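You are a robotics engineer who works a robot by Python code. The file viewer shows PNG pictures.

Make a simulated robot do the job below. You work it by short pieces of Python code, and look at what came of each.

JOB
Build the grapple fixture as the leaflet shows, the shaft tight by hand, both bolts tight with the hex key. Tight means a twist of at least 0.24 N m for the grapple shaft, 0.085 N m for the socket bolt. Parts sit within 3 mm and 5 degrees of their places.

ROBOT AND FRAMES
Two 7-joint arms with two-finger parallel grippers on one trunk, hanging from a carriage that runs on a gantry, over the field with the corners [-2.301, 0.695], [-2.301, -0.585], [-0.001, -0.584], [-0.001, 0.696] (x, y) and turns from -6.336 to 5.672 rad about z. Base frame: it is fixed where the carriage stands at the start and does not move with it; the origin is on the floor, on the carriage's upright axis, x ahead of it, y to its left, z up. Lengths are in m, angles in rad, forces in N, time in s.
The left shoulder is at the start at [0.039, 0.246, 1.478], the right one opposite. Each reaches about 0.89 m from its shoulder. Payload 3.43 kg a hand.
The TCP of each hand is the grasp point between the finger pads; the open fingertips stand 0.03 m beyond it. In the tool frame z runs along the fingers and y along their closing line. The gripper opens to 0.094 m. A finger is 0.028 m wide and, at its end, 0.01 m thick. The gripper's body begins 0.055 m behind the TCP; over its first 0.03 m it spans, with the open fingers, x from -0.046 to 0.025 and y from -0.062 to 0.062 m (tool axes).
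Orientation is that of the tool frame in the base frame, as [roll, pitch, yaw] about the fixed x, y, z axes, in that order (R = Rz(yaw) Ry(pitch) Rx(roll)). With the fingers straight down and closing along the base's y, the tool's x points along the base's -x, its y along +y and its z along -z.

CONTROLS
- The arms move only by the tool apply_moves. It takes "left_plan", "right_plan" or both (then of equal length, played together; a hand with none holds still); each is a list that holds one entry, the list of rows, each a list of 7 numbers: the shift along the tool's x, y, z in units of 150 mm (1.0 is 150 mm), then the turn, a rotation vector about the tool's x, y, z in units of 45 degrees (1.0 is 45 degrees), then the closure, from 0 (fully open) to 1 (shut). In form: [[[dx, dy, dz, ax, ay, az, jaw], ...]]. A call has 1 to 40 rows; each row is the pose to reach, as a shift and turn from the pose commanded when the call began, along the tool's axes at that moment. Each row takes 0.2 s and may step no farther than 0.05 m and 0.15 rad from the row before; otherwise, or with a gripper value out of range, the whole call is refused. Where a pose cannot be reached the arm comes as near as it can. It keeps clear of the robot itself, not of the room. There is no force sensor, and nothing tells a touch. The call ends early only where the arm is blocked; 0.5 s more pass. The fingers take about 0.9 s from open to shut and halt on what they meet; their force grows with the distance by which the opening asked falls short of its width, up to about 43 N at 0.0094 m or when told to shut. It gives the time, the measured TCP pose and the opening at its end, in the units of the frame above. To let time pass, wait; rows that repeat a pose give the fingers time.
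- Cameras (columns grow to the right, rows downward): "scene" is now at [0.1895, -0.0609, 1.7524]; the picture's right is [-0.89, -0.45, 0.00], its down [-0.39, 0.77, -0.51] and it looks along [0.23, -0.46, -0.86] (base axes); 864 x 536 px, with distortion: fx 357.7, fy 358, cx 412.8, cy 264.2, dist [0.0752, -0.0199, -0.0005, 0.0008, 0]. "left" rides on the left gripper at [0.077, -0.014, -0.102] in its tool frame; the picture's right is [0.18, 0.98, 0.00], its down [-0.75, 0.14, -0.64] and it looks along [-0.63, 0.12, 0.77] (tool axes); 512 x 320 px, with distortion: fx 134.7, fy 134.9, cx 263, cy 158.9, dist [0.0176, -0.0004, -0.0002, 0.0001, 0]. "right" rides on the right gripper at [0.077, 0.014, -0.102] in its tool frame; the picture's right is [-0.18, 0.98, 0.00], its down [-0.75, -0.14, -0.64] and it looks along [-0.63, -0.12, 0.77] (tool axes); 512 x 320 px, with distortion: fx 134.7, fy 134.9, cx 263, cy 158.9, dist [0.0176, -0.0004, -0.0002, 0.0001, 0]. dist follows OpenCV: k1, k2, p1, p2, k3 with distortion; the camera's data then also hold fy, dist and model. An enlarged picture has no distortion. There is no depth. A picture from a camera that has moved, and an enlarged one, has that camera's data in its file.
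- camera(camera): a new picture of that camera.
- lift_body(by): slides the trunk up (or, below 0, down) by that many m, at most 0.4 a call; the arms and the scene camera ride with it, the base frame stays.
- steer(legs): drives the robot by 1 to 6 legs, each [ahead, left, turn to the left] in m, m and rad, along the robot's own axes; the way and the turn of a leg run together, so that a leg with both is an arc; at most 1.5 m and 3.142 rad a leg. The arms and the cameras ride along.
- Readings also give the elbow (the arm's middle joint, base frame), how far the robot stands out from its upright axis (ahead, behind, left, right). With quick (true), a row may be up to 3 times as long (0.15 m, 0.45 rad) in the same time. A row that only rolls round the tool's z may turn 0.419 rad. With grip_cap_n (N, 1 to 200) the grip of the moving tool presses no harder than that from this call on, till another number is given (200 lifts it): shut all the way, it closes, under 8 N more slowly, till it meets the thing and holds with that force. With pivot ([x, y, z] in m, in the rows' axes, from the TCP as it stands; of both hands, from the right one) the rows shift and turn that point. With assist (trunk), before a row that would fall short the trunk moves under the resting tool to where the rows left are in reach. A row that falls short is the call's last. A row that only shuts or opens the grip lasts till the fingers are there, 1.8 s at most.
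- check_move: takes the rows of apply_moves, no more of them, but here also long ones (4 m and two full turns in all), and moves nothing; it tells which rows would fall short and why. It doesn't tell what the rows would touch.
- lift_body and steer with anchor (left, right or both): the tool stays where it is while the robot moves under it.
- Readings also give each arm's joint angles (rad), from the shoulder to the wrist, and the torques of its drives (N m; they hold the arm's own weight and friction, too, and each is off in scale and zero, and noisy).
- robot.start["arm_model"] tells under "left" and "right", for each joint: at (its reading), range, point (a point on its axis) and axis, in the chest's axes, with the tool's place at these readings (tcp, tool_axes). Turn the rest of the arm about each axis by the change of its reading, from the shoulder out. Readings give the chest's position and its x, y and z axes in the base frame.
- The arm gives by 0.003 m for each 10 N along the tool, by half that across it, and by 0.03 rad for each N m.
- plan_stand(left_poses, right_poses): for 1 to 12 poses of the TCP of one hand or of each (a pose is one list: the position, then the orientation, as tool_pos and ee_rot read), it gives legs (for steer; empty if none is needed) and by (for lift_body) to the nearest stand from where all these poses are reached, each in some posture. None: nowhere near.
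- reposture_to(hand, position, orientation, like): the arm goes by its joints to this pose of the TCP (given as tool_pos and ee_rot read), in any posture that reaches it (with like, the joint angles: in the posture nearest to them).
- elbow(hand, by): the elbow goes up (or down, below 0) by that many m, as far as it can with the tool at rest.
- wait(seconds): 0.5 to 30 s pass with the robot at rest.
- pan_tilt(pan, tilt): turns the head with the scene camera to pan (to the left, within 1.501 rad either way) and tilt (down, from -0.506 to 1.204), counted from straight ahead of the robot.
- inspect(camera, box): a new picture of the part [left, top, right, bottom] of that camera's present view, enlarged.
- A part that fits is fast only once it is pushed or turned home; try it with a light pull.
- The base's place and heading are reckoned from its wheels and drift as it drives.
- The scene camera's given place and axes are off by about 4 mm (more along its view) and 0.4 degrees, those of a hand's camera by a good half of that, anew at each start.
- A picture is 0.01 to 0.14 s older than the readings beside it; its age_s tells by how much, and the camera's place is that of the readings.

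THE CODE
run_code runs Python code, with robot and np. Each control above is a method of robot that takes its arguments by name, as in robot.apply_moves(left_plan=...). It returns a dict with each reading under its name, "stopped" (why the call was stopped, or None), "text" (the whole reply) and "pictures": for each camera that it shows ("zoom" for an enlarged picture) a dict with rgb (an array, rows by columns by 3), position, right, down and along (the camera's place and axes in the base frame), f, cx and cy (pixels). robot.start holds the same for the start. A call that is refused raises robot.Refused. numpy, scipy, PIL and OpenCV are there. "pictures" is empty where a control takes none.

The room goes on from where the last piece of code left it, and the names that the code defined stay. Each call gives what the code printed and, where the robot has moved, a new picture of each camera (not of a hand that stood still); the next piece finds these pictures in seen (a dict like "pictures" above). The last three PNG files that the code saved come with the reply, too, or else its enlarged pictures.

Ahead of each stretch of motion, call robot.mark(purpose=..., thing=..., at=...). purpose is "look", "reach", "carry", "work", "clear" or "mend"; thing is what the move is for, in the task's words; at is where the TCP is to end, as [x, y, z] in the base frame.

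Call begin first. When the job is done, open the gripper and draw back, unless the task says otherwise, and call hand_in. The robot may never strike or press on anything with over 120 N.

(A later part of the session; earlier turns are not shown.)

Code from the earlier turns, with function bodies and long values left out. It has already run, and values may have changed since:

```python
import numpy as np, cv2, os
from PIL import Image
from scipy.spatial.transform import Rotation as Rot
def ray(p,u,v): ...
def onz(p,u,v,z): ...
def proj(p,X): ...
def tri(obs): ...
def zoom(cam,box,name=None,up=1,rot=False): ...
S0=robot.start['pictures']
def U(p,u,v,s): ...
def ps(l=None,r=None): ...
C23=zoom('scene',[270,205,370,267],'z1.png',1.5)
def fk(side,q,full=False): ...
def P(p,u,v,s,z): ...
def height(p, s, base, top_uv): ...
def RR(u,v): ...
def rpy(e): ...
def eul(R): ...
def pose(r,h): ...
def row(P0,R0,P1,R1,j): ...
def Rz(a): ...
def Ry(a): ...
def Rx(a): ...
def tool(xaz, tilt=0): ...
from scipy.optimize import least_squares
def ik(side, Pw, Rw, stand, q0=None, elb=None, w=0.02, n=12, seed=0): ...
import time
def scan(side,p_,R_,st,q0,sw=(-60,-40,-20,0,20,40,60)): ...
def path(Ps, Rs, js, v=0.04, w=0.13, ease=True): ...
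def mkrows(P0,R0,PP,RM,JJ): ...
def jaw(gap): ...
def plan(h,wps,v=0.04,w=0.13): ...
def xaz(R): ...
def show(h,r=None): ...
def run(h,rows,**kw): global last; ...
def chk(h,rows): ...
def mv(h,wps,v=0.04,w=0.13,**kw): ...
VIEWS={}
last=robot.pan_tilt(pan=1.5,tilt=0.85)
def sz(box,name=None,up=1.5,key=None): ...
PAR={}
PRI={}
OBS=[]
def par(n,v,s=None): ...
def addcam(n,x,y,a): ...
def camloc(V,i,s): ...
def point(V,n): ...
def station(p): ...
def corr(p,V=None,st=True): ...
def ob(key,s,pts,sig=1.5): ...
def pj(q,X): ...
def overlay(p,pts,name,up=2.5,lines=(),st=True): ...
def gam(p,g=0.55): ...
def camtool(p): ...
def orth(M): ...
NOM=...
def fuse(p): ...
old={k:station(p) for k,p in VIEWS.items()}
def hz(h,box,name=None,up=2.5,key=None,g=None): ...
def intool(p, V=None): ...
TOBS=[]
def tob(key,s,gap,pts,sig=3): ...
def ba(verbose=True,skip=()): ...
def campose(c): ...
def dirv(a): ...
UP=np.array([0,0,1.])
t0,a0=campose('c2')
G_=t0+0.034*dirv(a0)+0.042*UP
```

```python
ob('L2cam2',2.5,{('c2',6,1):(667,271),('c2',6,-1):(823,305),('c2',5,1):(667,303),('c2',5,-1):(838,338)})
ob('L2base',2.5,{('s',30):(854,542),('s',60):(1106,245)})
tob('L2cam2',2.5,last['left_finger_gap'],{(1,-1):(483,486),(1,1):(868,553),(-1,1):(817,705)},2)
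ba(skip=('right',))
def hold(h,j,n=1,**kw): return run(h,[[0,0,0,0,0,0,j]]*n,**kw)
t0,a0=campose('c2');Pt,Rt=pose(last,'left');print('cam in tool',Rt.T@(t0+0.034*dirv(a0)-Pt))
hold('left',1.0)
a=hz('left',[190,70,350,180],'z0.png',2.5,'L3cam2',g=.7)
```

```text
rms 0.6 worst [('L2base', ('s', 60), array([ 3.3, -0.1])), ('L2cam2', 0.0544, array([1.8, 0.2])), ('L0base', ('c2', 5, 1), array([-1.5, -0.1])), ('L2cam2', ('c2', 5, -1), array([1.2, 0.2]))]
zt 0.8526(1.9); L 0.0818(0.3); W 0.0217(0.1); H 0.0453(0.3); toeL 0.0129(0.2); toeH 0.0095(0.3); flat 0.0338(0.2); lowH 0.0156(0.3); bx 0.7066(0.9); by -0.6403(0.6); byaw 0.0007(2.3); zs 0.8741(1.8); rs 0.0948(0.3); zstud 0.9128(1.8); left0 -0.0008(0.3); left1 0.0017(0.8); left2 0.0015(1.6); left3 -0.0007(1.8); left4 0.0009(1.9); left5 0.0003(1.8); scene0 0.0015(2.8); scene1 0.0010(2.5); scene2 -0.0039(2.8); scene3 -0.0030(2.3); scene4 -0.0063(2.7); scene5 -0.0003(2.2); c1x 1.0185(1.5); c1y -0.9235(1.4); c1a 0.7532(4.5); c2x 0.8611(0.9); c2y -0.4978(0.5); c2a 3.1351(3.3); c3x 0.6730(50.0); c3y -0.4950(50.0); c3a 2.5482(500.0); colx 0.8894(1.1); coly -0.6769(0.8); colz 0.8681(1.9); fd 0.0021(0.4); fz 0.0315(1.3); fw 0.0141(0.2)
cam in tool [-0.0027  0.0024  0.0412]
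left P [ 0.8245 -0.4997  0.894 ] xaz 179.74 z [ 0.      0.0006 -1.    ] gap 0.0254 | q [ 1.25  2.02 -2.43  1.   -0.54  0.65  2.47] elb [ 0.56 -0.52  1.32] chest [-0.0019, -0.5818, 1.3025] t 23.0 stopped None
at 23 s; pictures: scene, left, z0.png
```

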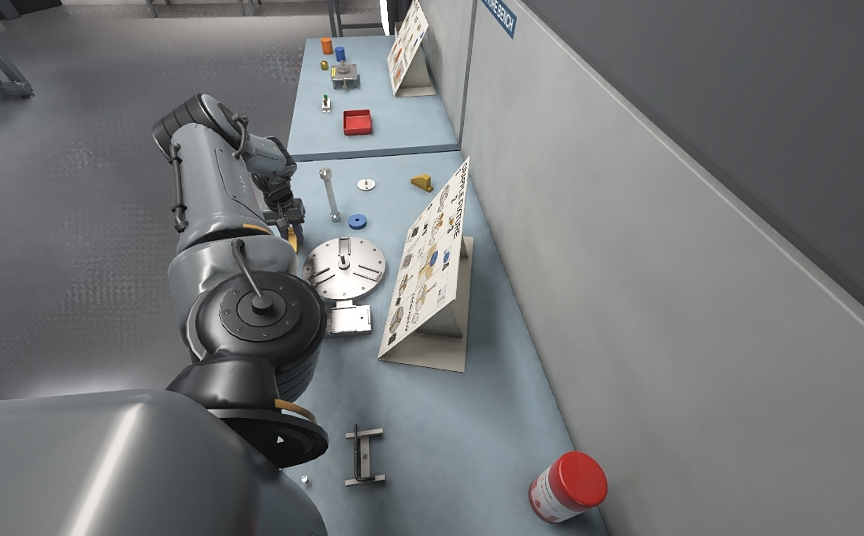

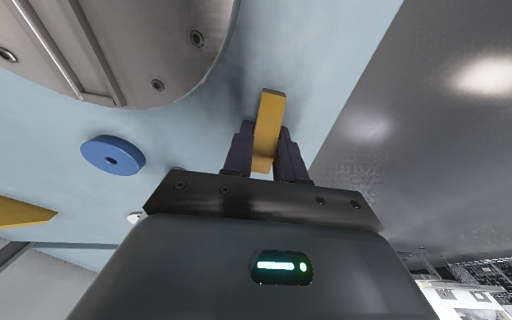

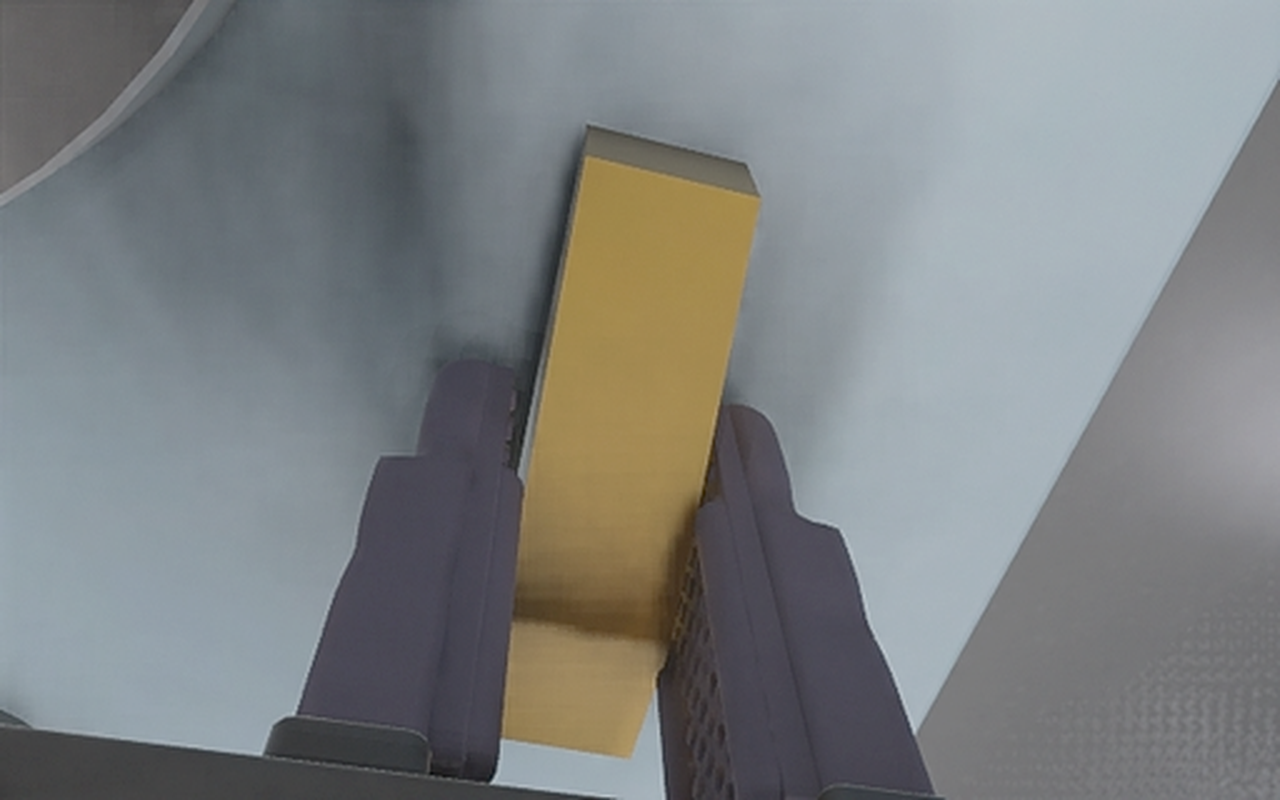

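```python
HOBS=[]
def held(name,key,s,pts,sig=1.5,x0=-0.034,z0=0.042):
    if name+'x' not in PAR:
        par(name+'x',x0,.02);par(name+'y',0,.0002);par(name+'z',z0,.02);par(name+'p',0,.02);par(name+'a',0,.003);par(name+'r',0,.005)
    for (i,sd),(u,v) in pts.items(): HOBS.append((key,name,i,sd,(u+.5)/s-.5,(v+.5)/s-.5,sig/s))
def heldpt(V,name,l):
    R=Rot.from_euler('xyz',[V[name+'r'],V[name+'p'],V[name+'a']]).as_matrix()
    return np.array([V[name+'x'],V[name+'y'],V[name+'z']])+R@((np.array(l)-[0.034,0,0])*[1,-1,-1])+[0.034,0,0]
def ba(verbose=True,skip=(),only=None):
    names=list(PAR);x0=np.array([PAR[n] for n in names]);keys=sorted({o[0] for o in OBS})
    def f(x):
        V=dict(zip(names,x));Q={k:corr(VIEWS[k],V) for k in keys};cache={};T={}
        def it(k):
            if k not in T: T[k]=intool(VIEWS[k],V)
            return T[k]
        r=[]
        for k,n,u,v,sg in OBS:
            if n not in cache: cache[n]=point(V,n)
            r.append((pj(Q[k],cache[n])[0]-(u,v))/sg)
        for k,gap,sx,sy,u,v,sg in TOBS:
            r.append((pj(it(k),np.array([sx*V['fw'],sy*(gap/2+V['fd']),V['fz']]))[0]-(u,v))/sg)
        for k,name,i,sd,u,v,sg in HOBS:
            r.append((pj(it(k),heldpt(V,name,camloc(V,i,sd)))[0]-(u,v))/sg)
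        return np.r_[np.concatenate(r),[(V[n]-m)/s for n,(m,s) in PRI.items()]]
    s=least_squares(f,x0,x_scale=1e-3,loss='soft_l1',f_scale=2,max_nfev=6)
    AO=OBS+TOBS+HOBS
    PAR.update(zip(names,map(float,s.x)));r=f(s.x)[:2*len(AO)].reshape(-1,2)
    sd=dict(zip(names,np.sqrt(np.diag(np.linalg.pinv(s.jac.T@s.jac)))))
    print('rms',np.sqrt((r**2).mean()).round(2),'worst',[(AO[i][0],AO[i][1],r[i].round(1)) for i in np.argsort(-np.abs(r).max(1))[:4]])
    if verbose: print('; '.join('%s %.4f(%.1f)'%(n,PAR[n],sd[n]*1000) for n in names if '@' not in n and not n.startswith(tuple(skip)) and (only is None or n.startswith(tuple(only)))))
held('h2','L3cam2',2.5,{(6,1):(587,124),(6,-1):(745,162),(5,1):(586,155),(5,-1):(761,198),(3,-1):(630,758)})
ba(skip=('right','scene','c1','c3'))
B=np.array([PAR['bx'],PAR['by'],0]);
Pt,Rt=pose(last,'left')
over=B+dirv(120)*(0.016-PAR['h2x'])+UP*(0.872+0.042+0.02);print(over)
robot.mark(purpose='carry',thing='first cam',at=(over-0.02*UP).tolist())
mv('left',[(Pt+0.045*UP+[-0.004,-0.003,0],tool(176)),(over+[0.03,0.02,0.018],tool(130)),(over,tool(120))],v=0.035)
a=hz('left',[170,30,360,150],'z0.png',2.5,'L4',g=.7)
b=sz([290,225,390,305],'z1.png',1.5,'S4')
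```

```text
rms 1.2 worst [('L3cam2', 'h2', array([10.2,  4.6])), ('L3cam2', 'h2', array([-1.7,  6.1])), ('L3cam2', 'h2', array([-2.1,  5.2])), ('L2cam2', 0.0544, array([3. , 0.2]))]
zt 0.8526(2.1); L 0.0816(0.3); W 0.0216(0.1); H 0.0454(0.3); toeL 0.0127(0.2); toeH 0.0097(0.3); flat 0.0336(0.2); lowH 0.0157(0.3); bx 0.7066(1.0); by -0.6405(0.6); byaw 0.0007(2.3); zs 0.8742(2.0); rs 0.0946(0.3); zstud 0.9128(2.0); left0 -0.0011(0.3); left1 0.0013(1.1); left2 0.0013(1.7); left3 -0.0009(1.7); left4 0.0010(1.8); left5 0.0001(1.8); c2x 0.8607(1.0); c2y -0.4980(0.5); c2a 3.1351(3.3); colx 0.8893(1.1); coly -0.6769(0.7); colz 0.8681(2.1); fd 0.0023(0.5); fz 0.0323(1.8); fw 0.0143(0.2); h2x -0.0371(1.0); h2y 0.0010(0.4); h2z 0.0407(2.2); h2p 0.0001(13.4); h2a 0.0002(2.9); h2r -0.0000(4.8)
[ 0.6801 -0.5945  0.934 ]
left P [ 0.6794 -0.5936  0.9344] xaz 119.92 z [ 0.0021  0.0035 -1.    ] gap 0.0003 | q [ 0.69  2.24 -1.92  1.83 -0.42  0.26  1.79] elb [ 0.53 -0.52  1.44] chest [-0.0015, -0.5796, 1.3033] t 25.5 stopped None
at 25 s; pictures: scene, left, z0.png, z1.png
```

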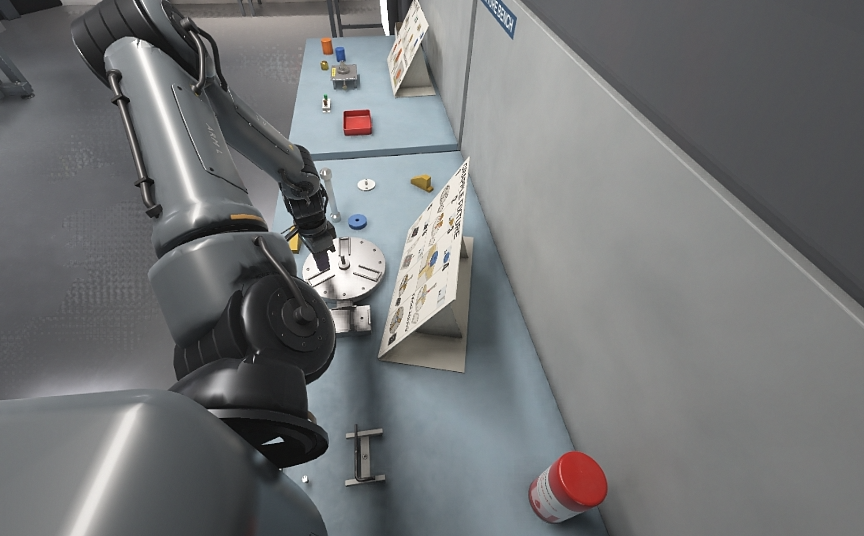

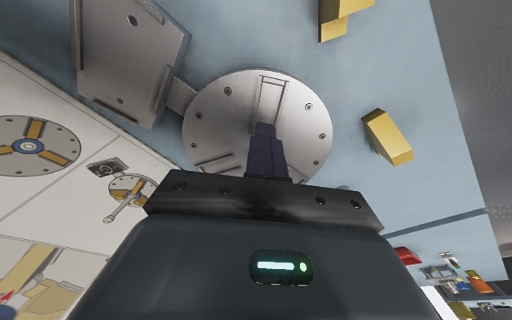

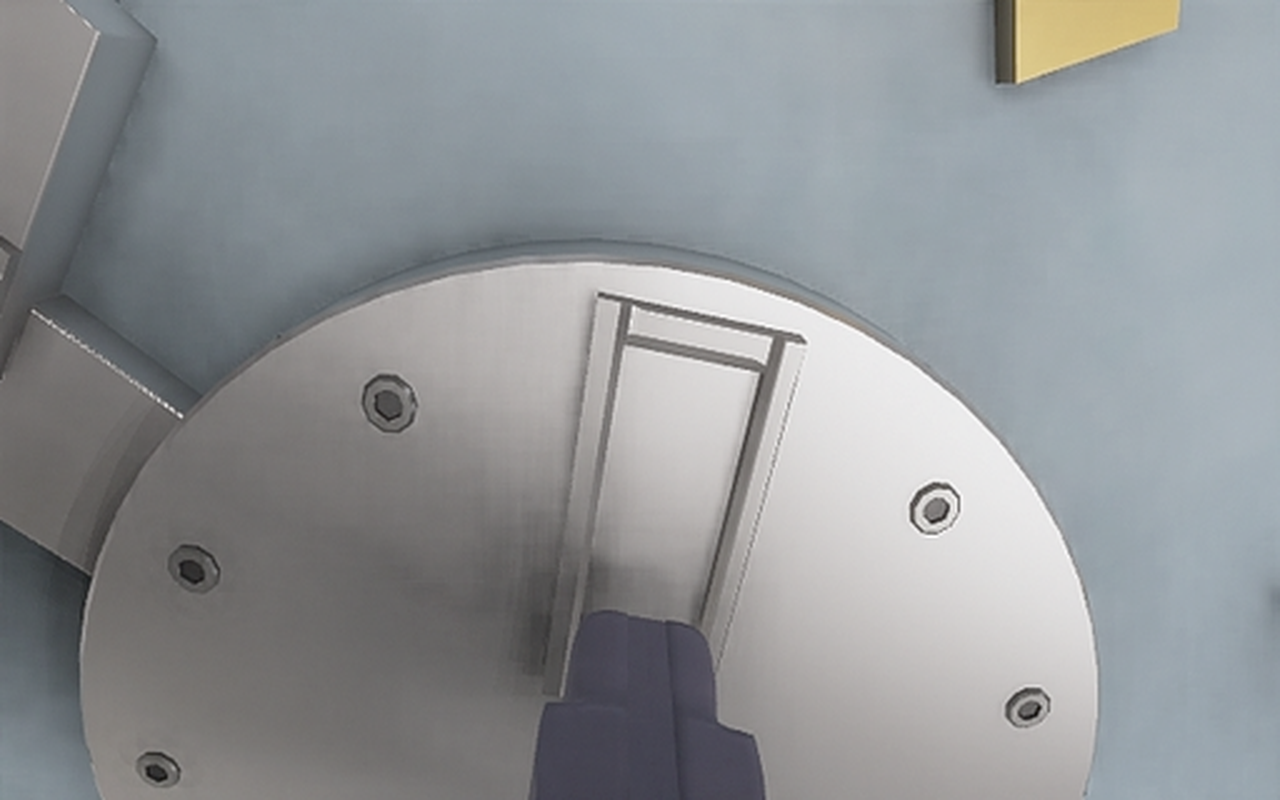

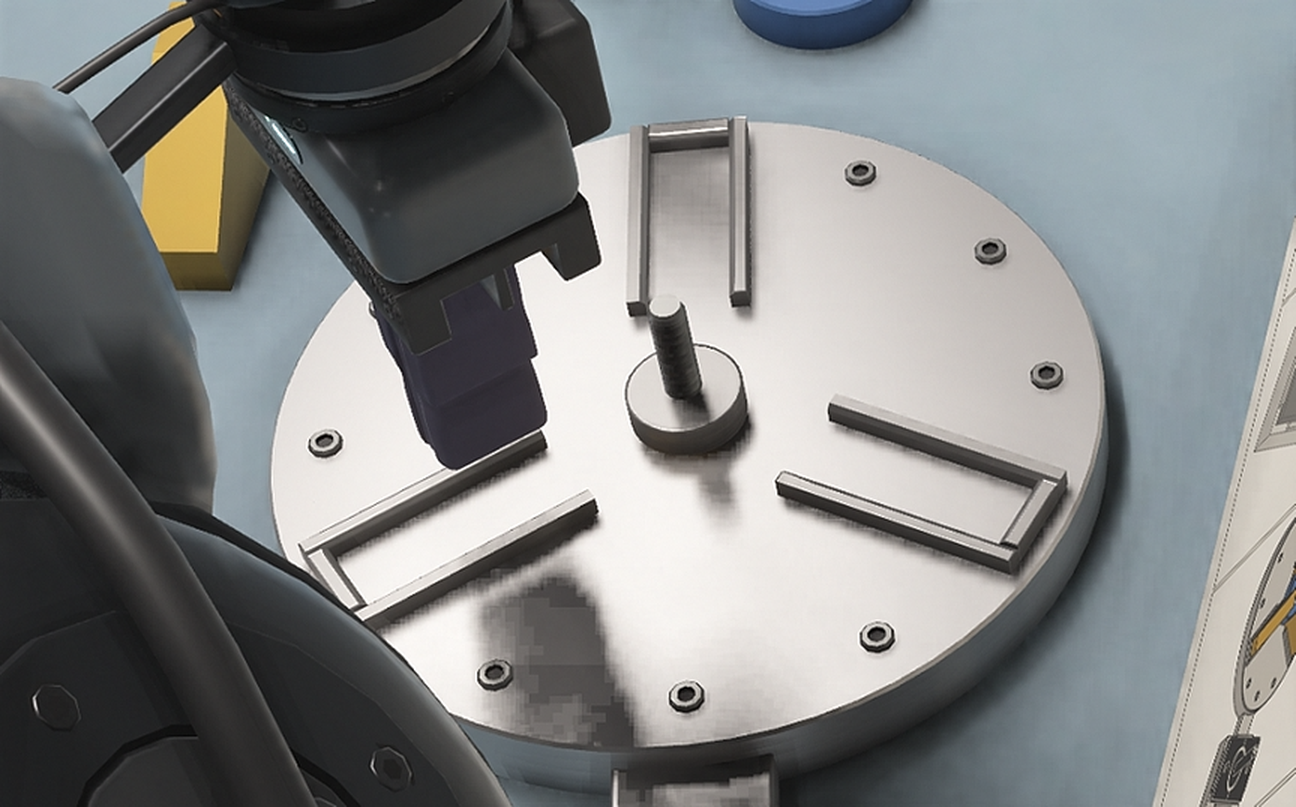

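```python
a=hz('left',[225,112,310,185],'z0.png',2.5,'L4f',g=.45)
b=hz('left',[330,95,450,175],'z1.png',2.5,'L4cam2')
c=hz('left',[60,0,240,135],'z2.png',2.5,'L4pad',g=.8)
print(last['text'])
```

```text
time_s: 25.5
left_tool_pos: [0.6794, -0.5936, 0.9344]
left_ee_rot: [3.138, -0.002, 2.093]
left_finger_gap: 0.0003
left_joint angles: [0.688, 2.241, -1.922, 1.827, -0.417, 0.265, 1.794]
left_joint torques: [-5.45, 14.94, 4.03, -2.07, 0.06, 0.14, -0.03]
left_elbow: [0.5309, -0.5228, 1.443]
right_tool_pos: [-0.3574, -0.8793, 0.9761]
right_ee_rot: [-3.141, 0.0, 1.52]
right_finger_gap: 0.0939
right_joint angles: [-0.754, 2.157, 0.281, 2.351, -0.887, -0.059, 2.635]
right_joint torques: [11.93, 7.11, 5.51, 0.57, -0.04, 0.19, -0.03]
right_elbow: [-0.536, -0.7499, 1.4233]
left joints allow a turn about the tool's z of: [5.236, -1.396]
trunk travel left (down, up): [-0.455, 0.326]
robot x, y, heading: [-0.0049, -0.5814, -1.621]
stands out: [0.377, 0.161, 0.735, 0.608]
chest position: [-0.0015, -0.5796, 1.3033]
chest axes: [[-0.0507, -0.9987, -0.0001], [0.9987, -0.0507, 0.0], [0.0, -0.0001, 1.0]]
head pan, tilt: [1.497, 0.852]
at 25 s; pictures: z0.png, z1.png, z2.png
```

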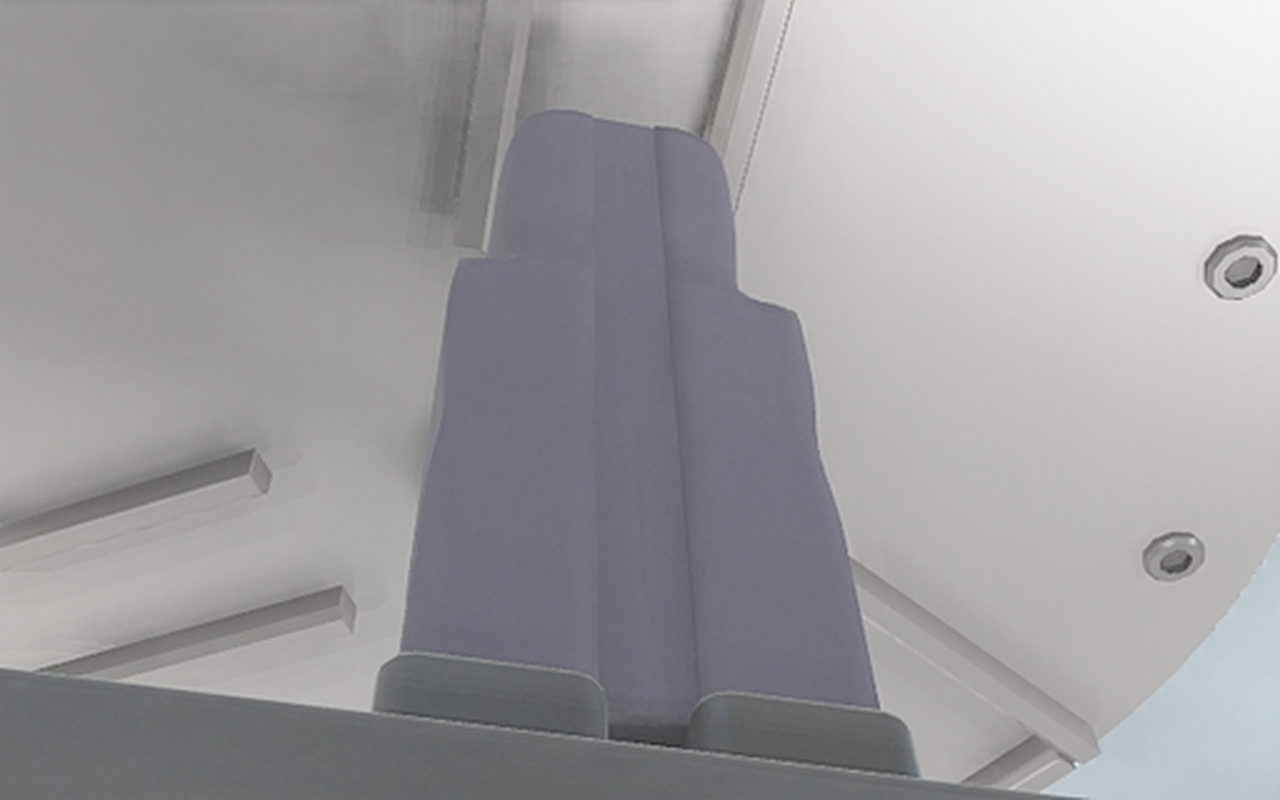

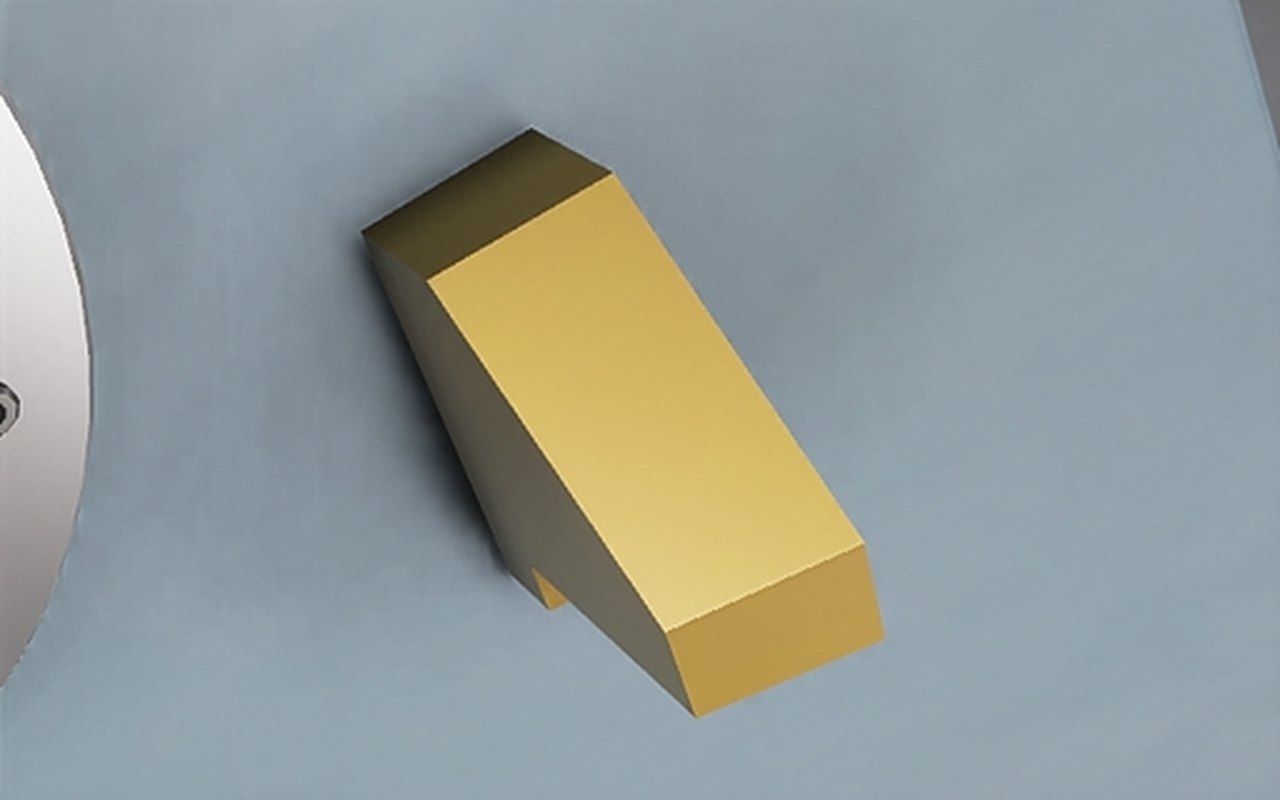

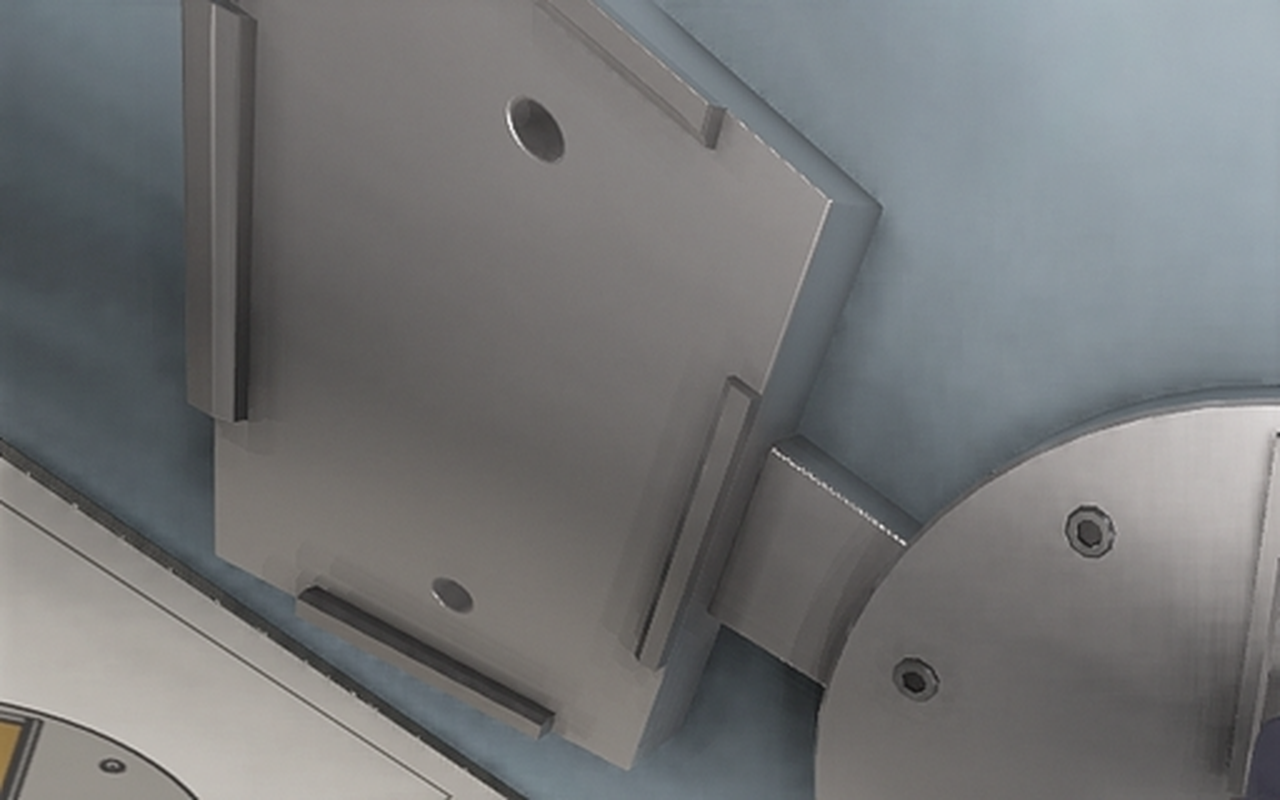

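```python
HOBS.clear()
addcam('c2b',.8607,-.499,179.7);addcam('c2c',.8607,-.499,179.7)
ob('L3cam2',2.5,{('c2b',6,1):(587,124),('c2b',6,-1):(745,162),('c2b',5,1):(586,155),('c2b',5,-1):(761,198),('c2b',3,-1):(630,758)})
ob('L4cam2',2.5,{('c2c',6,1):(361,231),('c2c',6,-1):(531,127),('c2c',5,1):(428,280),('c2c',5,-1):(612,173),('c2c',4,1):(667,631),('c2c',4,-1):(864,543),('c2c',3,1):(696,717),('c2c',3,-1):(885,638),('c2c',1,1):(549,611)})
ob('L4',2.5,{('s',150):(388,405),('s',180):(191,570),('s',210):(156,772),('s',90):(936,510),('s',60):(1029,709)})
ob('L4pad',2.5,{('s',150):(1089,533),('s',180):(914,681)})
ob('L4f',2.5,{('s',60):(1243,271),('s',30):(1176,561)})
tob('L4f',2.5,.0003,{(1,1):(625,123)},3)
ba(skip=('right','scene','c1','c3','h2'))
# ridge ends in the tool frame
for k,uv,sy in (('Lf1',(703,290),-1),('Lf1',(716,515),-1),('Lf2',(541,283),1),('Lf2',(441,482),1)):
    q=intool(VIEWS[k]);o,d=ray(*U(q,*uv,2.5))
    for off in (0,.002):
        t=(sy*(.047+PAR['fd']-off)-o[1])/d[1];print(k,off,o+t*d)
PP,RM,JJ=path([[0.8245,-0.4997,0.894],[.8205,-.5027,.939],over+[0.03,0.02,0.018],over],[tool(179.7),tool(176),tool(130),tool(120)],[1]*4,0.035);print(len(PP),PP[:4])
```

```text
rms 8.0 worst [('L4cam2', ('c2c', 3, -1), array([ 30.8, -42.8])), ('L4cam2', ('c2c', 4, -1), array([ 12.9, -39. ])), ('L4cam2', ('c2c', 1, 1), array([ 31.3, -32.7])), ('L4cam2', ('c2c', 3, 1), array([ 29.5, -31.3]))]
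zt 0.8526(2.0); L 0.0816(0.3); W 0.0216(0.1); H 0.0454(0.2); toeL 0.0127(0.2); toeH 0.0097(0.3); flat 0.0336(0.2); lowH 0.0157(0.3); bx 0.7066(0.6); by -0.6405(0.5); byaw 0.0007(2.1); zs 0.8742(1.9); rs 0.0946(0.2); zstud 0.9128(1.9); left0 -0.0011(0.3); left1 0.0013(1.1); left2 0.0013(1.5); left3 -0.0009(1.6); left4 0.0010(1.7); left5 0.0001(1.7); c2x 0.8607(0.7); c2y -0.4980(0.4); c2a 3.1351(3.2); colx 0.8893(0.9); coly -0.6769(0.6); colz 0.8681(2.0); fd 0.0023(0.3); fz 0.0323(1.7); fw 0.0143(0.2); c2bx 0.8607(0.9); c2by -0.4990(1.8); c2ba 3.1364(22.3); c2cx 0.8607(3.9); c2cy -0.4990(4.0); c2ca 3.1364(73.4)
Lf1 0 [ 0.0075 -0.0493  0.0122]
Lf1 0.002 [ 0.0114 -0.0473  0.0056]
Lf1 0 [-0.0158 -0.0493  0.0124]
Lf1 0.002 [-0.0105 -0.0473  0.0058]
Lf2 0 [0.0084 0.0493 0.0103]
Lf2 0.002 [0.0105 0.0473 0.0068]
Lf2 0 [-0.0152  0.0493  0.0098]
Lf2 0.002 [-0.0123  0.0473  0.0063]
10 [[ 0.8233 -0.5006  0.9201]
 [ 0.8188 -0.5039  0.9404]
 [ 0.8088 -0.5106  0.9444]
 [ 0.7933 -0.5207  0.9474]]
at 25 s; pictures: none, as the robot has not moved
```

```python
def ba(verbose=True,skip=(),only=None,iters=5):
    names=list(PAR);x=np.array([PAR[n] for n in names]);keys=sorted({o[0] for o in OBS})
    byk={k:[i for i,o in enumerate(OBS) if o[0]==k] for k in keys};pn=list({o[1] for o in OBS})
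    UV=np.array([o[2:4] for o in OBS]);SG=np.array([o[4] for o in OBS])[:,None]
    pi=[names.index(n) for n in PRI];pm=np.array([PRI[n][0] for n in PRI]);psg=np.array([PRI[n][1] for n in PRI])
    def f(x):
        V=dict(zip(names,x));T={};cache={n:point(V,n) for n in pn};out=np.zeros((len(OBS),2))
        def it(k):
            if k not in T: T[k]=intool(VIEWS[k],V)
            return T[k]
        for k in keys: out[byk[k]]=pj(corr(VIEWS[k],V),np.array([cache[OBS[i][1]] for i in byk[k]]))
        r=[((out-UV)/SG).ravel()]
        for k,gap,sx,sy,u,v,sg in TOBS:
            r.append((pj(it(k),np.array([sx*V['fw'],sy*(gap/2+V['fd']*(gap>0.002)),V['fz']]))[0]-(u,v))/sg)
        for k,name,i,sd,u,v,sg in HOBS:
            r.append((pj(it(k),heldpt(V,name,camloc(V,i,sd)))[0]-(u,v))/sg)
        return np.r_[np.concatenate(r),(x[pi]-pm)/psg]
    AO=OBS+TOBS+HOBS;m=2*len(AO);J=None
    for it_ in range(iters+4):
        r=f(x)
        if it_<2: J=np.stack([(f(x+1e-6*e)-r)/1e-6 for e in np.eye(len(x))],1)
        w=np.ones(len(r))
        if it_>0: w[:m]=1/np.sqrt(np.maximum(1,np.abs(r[:m])/2))
        dx=np.linalg.lstsq(J*w[:,None],-r*w,rcond=None)[0];x=x+dx
    PAR.update(zip(names,map(float,x)));r=f(x)[:m].reshape(-1,2)
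    sd=dict(zip(names,np.sqrt(np.diag(np.linalg.pinv(J.T@J)))))
    print('rms',np.sqrt((r**2).mean()).round(2),'worst',[(AO[i][0],AO[i][1],r[i].round(1)) for i in np.argsort(-np.abs(r).max(1))[:4]])
    if verbose: print('; '.join('%s %.4f(%.1f)'%(n,PAR[n],sd[n]*1000) for n in names if '@' not in n and not n.startswith(tuple(skip)) and (only is None or n.startswith(tuple(only)))))
for n in [n for n in PAR if n.startswith('h2')]: PAR.pop(n);PRI.pop(n)
t=time.time();ba(skip=('right','scene','c1','c3'));print(time.time()-t)
```

```text
rms 0.42 worst [('L2cam2', 0.0544, array([ 0. , -1.3])), ('L2cam2', 0.0544, array([ 1.1, -0.3])), ('L2base', ('s', 60), array([ 1.1, -0.5])), ('L0base', ('c2', 5, 1), array([-1.1, -0.1]))]
zt 0.8529(1.1); L 0.0817(0.2); W 0.0217(0.1); H 0.0455(0.2); toeL 0.0128(0.2); toeH 0.0096(0.2); flat 0.0337(0.2); lowH 0.0156(0.2); bx 0.7081(0.5); by -0.6392(0.4); byaw -0.0004(1.9); zs 0.8743(1.0); rs 0.0946(0.2); zstud 0.9130(1.2); left0 -0.0008(0.2); left1 0.0021(0.4); left2 0.0023(0.9); left3 -0.0030(1.3); left4 0.0009(1.4); left5 0.0027(1.5); c2x 0.8626(0.6); c2y -0.4972(0.3); c2a 3.1288(2.9); colx 0.8906(0.8); coly -0.6758(0.5); colz 0.8686(1.2); fd 0.0015(0.3); fz 0.0298(0.4); fw 0.0140(0.1); c2bx 0.8627(0.7); c2by -0.5007(0.5); c2ba 3.0988(3.8); c2cx 0.8690(0.7); c2cy -0.5091(0.4); c2ca 3.0001(2.8)
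0.8826122283935547
at 25 s; pictures: none, as the robot has not moved
```

```python
a=hz('left',[290,0,400,69],'z0.png',2.5,'L4cam3')
def campts(c):
    e=[]
    for s in (1,-1): e.append([point(PAR,(c,i,s)) for i in (0,1,2,3,4,5,6,0)])
    for i in range(7): e.append([point(PAR,(c,i,1)),point(PAR,(c,i,-1))])
    return e
p0=P(C23,925,799,1.5,.85);p1=P(C23,1013,759,1.5,.85);p2=P(C23,766,467,1.5,.8955);p3=P(C23,856,426,1.5,.8955)
lo_=(p0+p1)/2;hi_=(p2+p3)/2;a3=np.degrees(np.arctan2(*(lo_-hi_)[[1,0]]));toe=lo_-0.0815*dirv(a3)+[.0046,.0069,0];print(toe,a3)
addcam('c3',toe[0],toe[1],a3)
overlay(a,[],'z1.png',2.5,campts('c3'))
```

```text
[ 0.6788 -0.4889  0.85  ] 146.2200473550709
at 25 s; pictures: z0.png, z1.png
```

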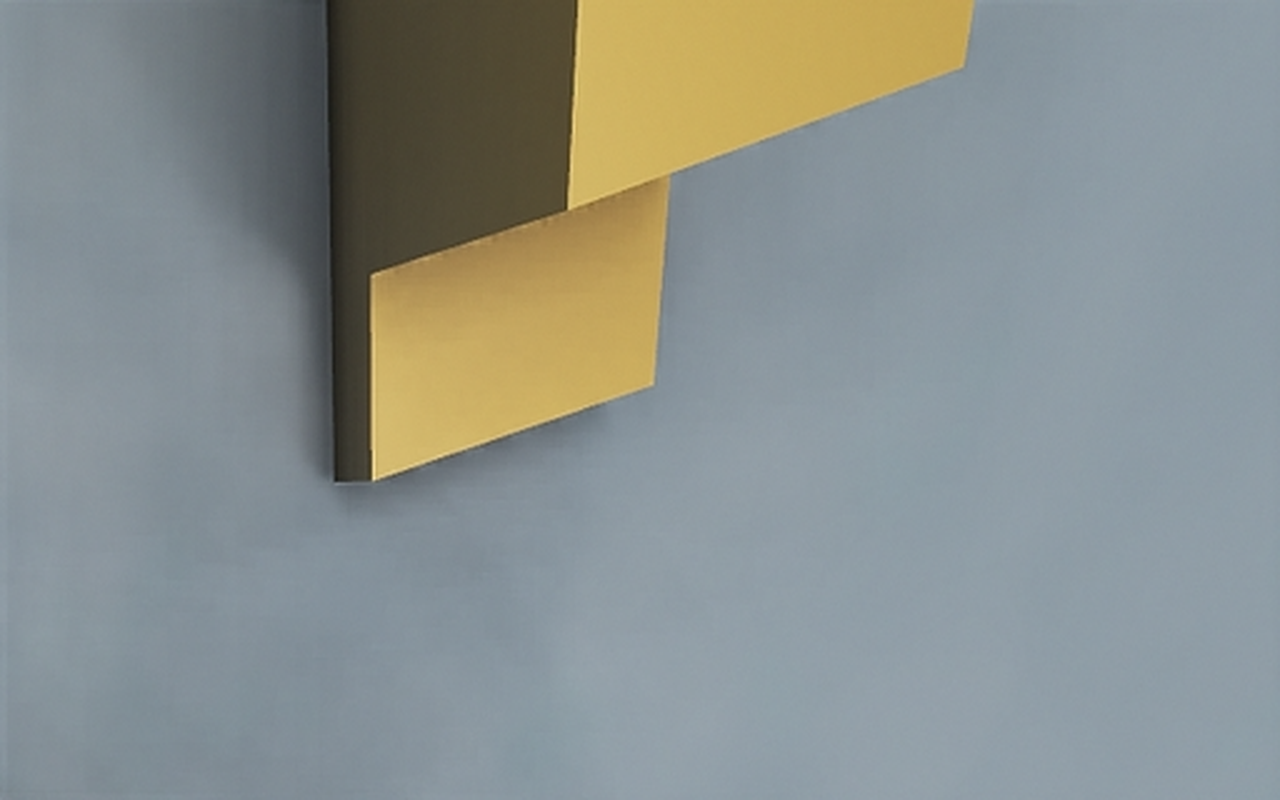

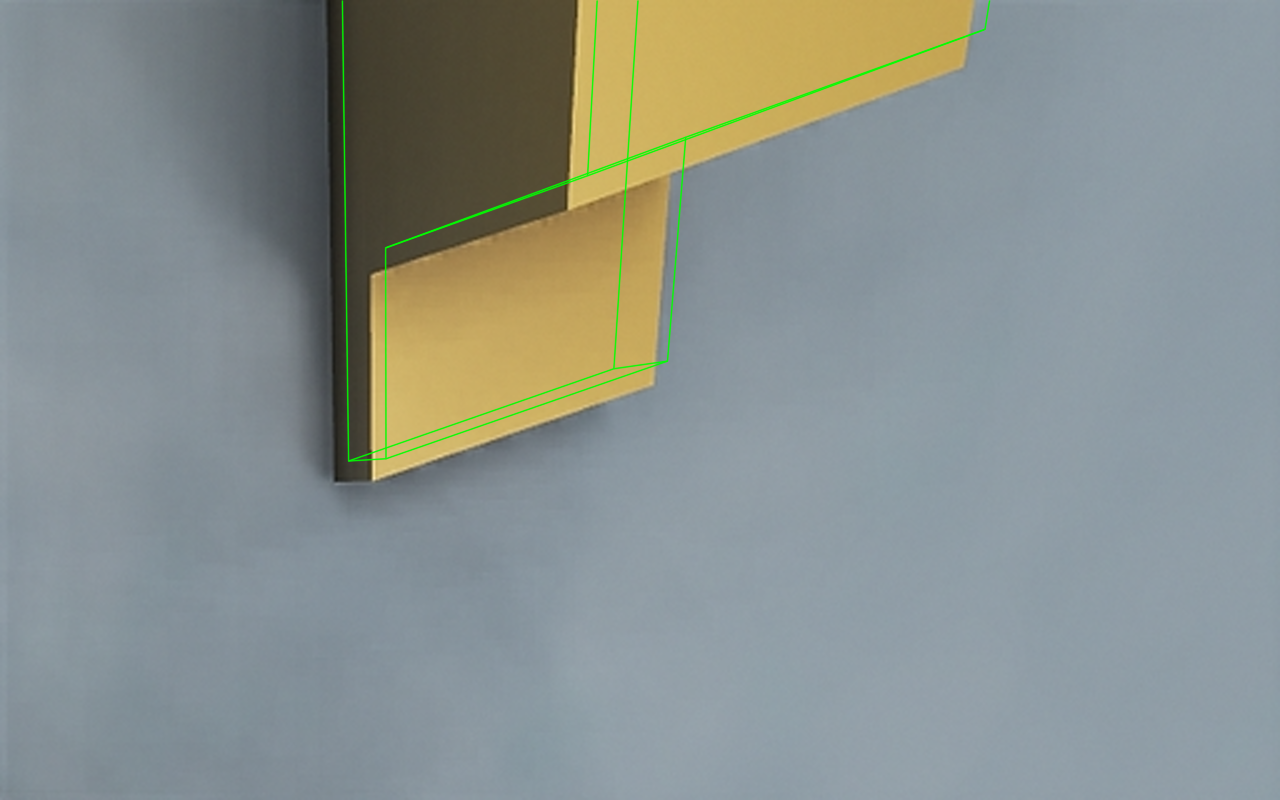

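```python
ob('L4cam3',2.5,{('c3',0,1):(335,483),('c3',1,1):(373,481),('c3',1,-1):(654,385),('c3',2,1):(372,273),('c3',3,1):(568,210),('c3',3,-1):(964,67)})
ba(only=('c3','b','z'))
t0,a0=campose('c3');G_=t0+0.034*dirv(a0)+0.056*UP;print(G_,a0)
robot.mark(purpose='reach',thing='cam by the near slot',at=G_.tolist())
Pt,Rt=pose(last,'left')
mv('left',[(Pt+[-0.008,0.04,0.018],tool(128),jaw(.05)),(G_+0.036*UP,tool(a0),jaw(.05)),(G_,tool(a0),jaw(.05))],v=0.03)
a=hz('left',[190,60,360,175],'z0.png',2.5,'L5',g=.7)
overlay(gam(a,.7),[],'z1.png',2.5,campts('c3'))
```

```text
rms 0.43 worst [('L2cam2', 0.0544, array([ 0. , -1.3])), ('L4cam2', ('c2c', 4, 1), array([-1.1,  0.5])), ('L0base', ('c2', 5, 1), array([-1.1, -0.1])), ('L2cam2', 0.0544, array([ 1.1, -0.3]))]
zt 0.8529(1.1); bx 0.7082(0.5); by -0.6391(0.4); byaw -0.0004(1.9); zs 0.8743(1.0); zstud 0.9130(1.2); c3x 0.6792(0.4); c3y -0.4905(0.3); c3a 2.5502(3.5)
[ 0.651  -0.4715  0.9089] 146.11650788560178
left P [ 0.6505 -0.4721  0.9104] xaz 146.16 z [-0.0042 -0.0063 -1.    ] gap 0.0494 | q [ 0.85  2.34 -2.3   1.79 -0.26  0.27  2.03] elb [ 0.51 -0.47  1.44] chest [-0.0014, -0.5812, 1.3019] t 27.4 stopped None
at 27 s; pictures: scene, left, z0.png, z1.png
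```

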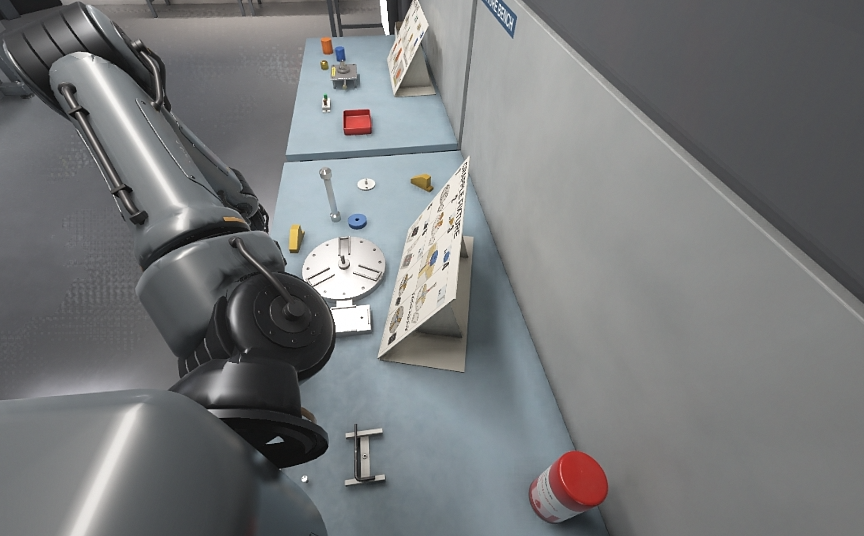

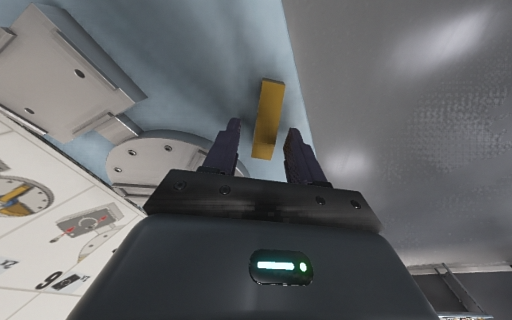

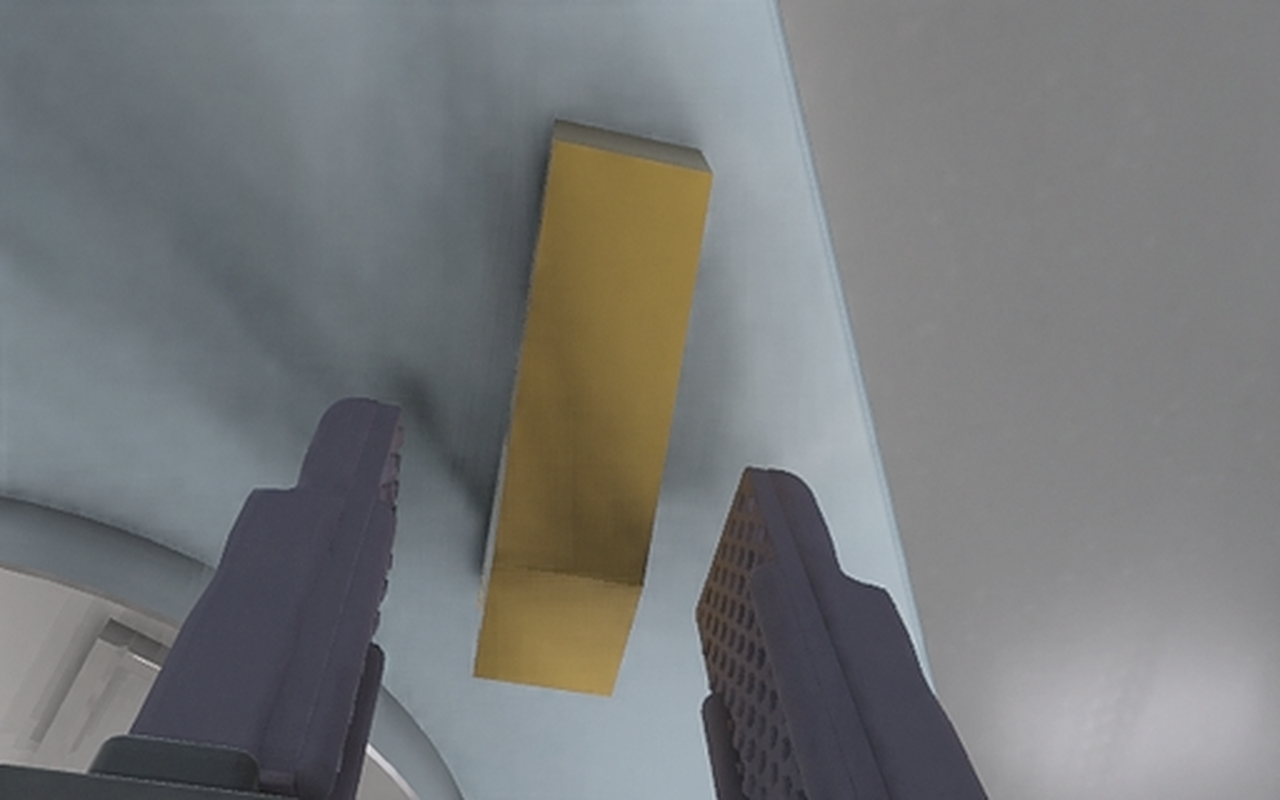

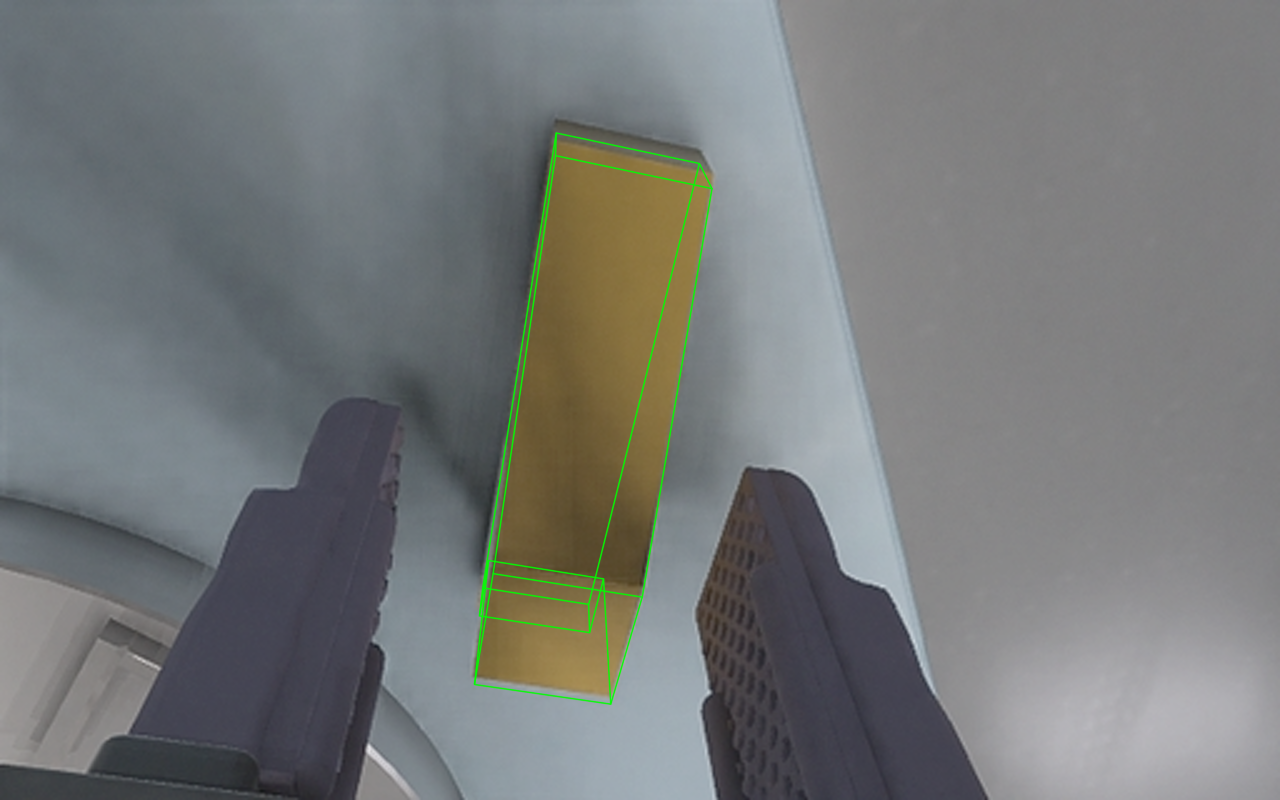

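```python
pos,M,(Pt,Rt)=a['raw'];print(Rt.T@(pos-Pt),Rot.from_matrix(Rt@NOM['left'][1]@M.T).as_rotvec(),a['age_s'])
ob('L5',2.5,{('c3',6,1):(556,119),('c3',6,-1):(700,149),('c3',5,1):(554,140),('c3',5,-1):(713,173),('c3',3,1):(474,676),('c3',3,-1):(612,696),('c3',4,-1):(644,585)})
tob('L5',2.5,last['left_finger_gap'],{(1,-1):(400,406),(1,1):(746,467),(-1,1):(696,615)},2)
hold('left',1.0)
a=hz('left',[190,60,360,175],'z0.png',2.5,'L6',g=.7)
pos,M,(Pt,Rt)=a['raw'];print(Rt.T@(pos-Pt),Rot.from_matrix(Rt@NOM['left'][1]@M.T).as_rotvec(),a['age_s'])
ba(skip=('right','scene','c1','c2'))
```

```text
[ 0.0772 -0.0147 -0.1017] [-0.001   0.0009 -0.0021] 0.034
left P [ 0.6505 -0.4721  0.9106] xaz 146.16 z [-0.0045 -0.0049 -1.    ] gap 0.0213 | q [ 0.85  2.34 -2.3   1.79 -0.26  0.27  2.03] elb [ 0.51 -0.47  1.44] chest [-0.0014, -0.5812, 1.3019] t 28.3 stopped None
[ 0.0773 -0.0148 -0.1016] [-0.0002  0.0017 -0.0019] 0.021
rms 0.43 worst [('L2cam2', 0.0544, array([-0.2, -1.3])), ('L2base', ('s', 60), array([ 1.2, -0.4])), ('L4cam2', ('c2c', 4, 1), array([-1.2,  0.4])), ('L1far', ('c1', 5, 1), array([ 1.1, -0. ]))]
zt 0.8518(0.9); L 0.0819(0.2); W 0.0219(0.1); H 0.0456(0.2); toeL 0.0128(0.1); toeH 0.0097(0.2); flat 0.0339(0.1); lowH 0.0157(0.2); bx 0.7083(0.5); by -0.6394(0.4); byaw 0.0002(1.7); zs 0.8733(0.9); rs 0.0949(0.2); zstud 0.9120(1.1); left0 -0.0009(0.2); left1 0.0020(0.3); left2 0.0028(0.8); left3 -0.0035(1.1); left4 0.0014(1.2); left5 0.0023(1.3); c3x 0.6792(0.4); c3y -0.4903(0.3); c3a 2.5529(2.5); colx 0.8913(0.8); coly -0.6760(0.5); colz 0.8675(1.1); fd 0.0013(0.2); fz 0.0298(0.4); fw 0.0139(0.1)
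at 28 s; pictures: scene, left, z0.png
```

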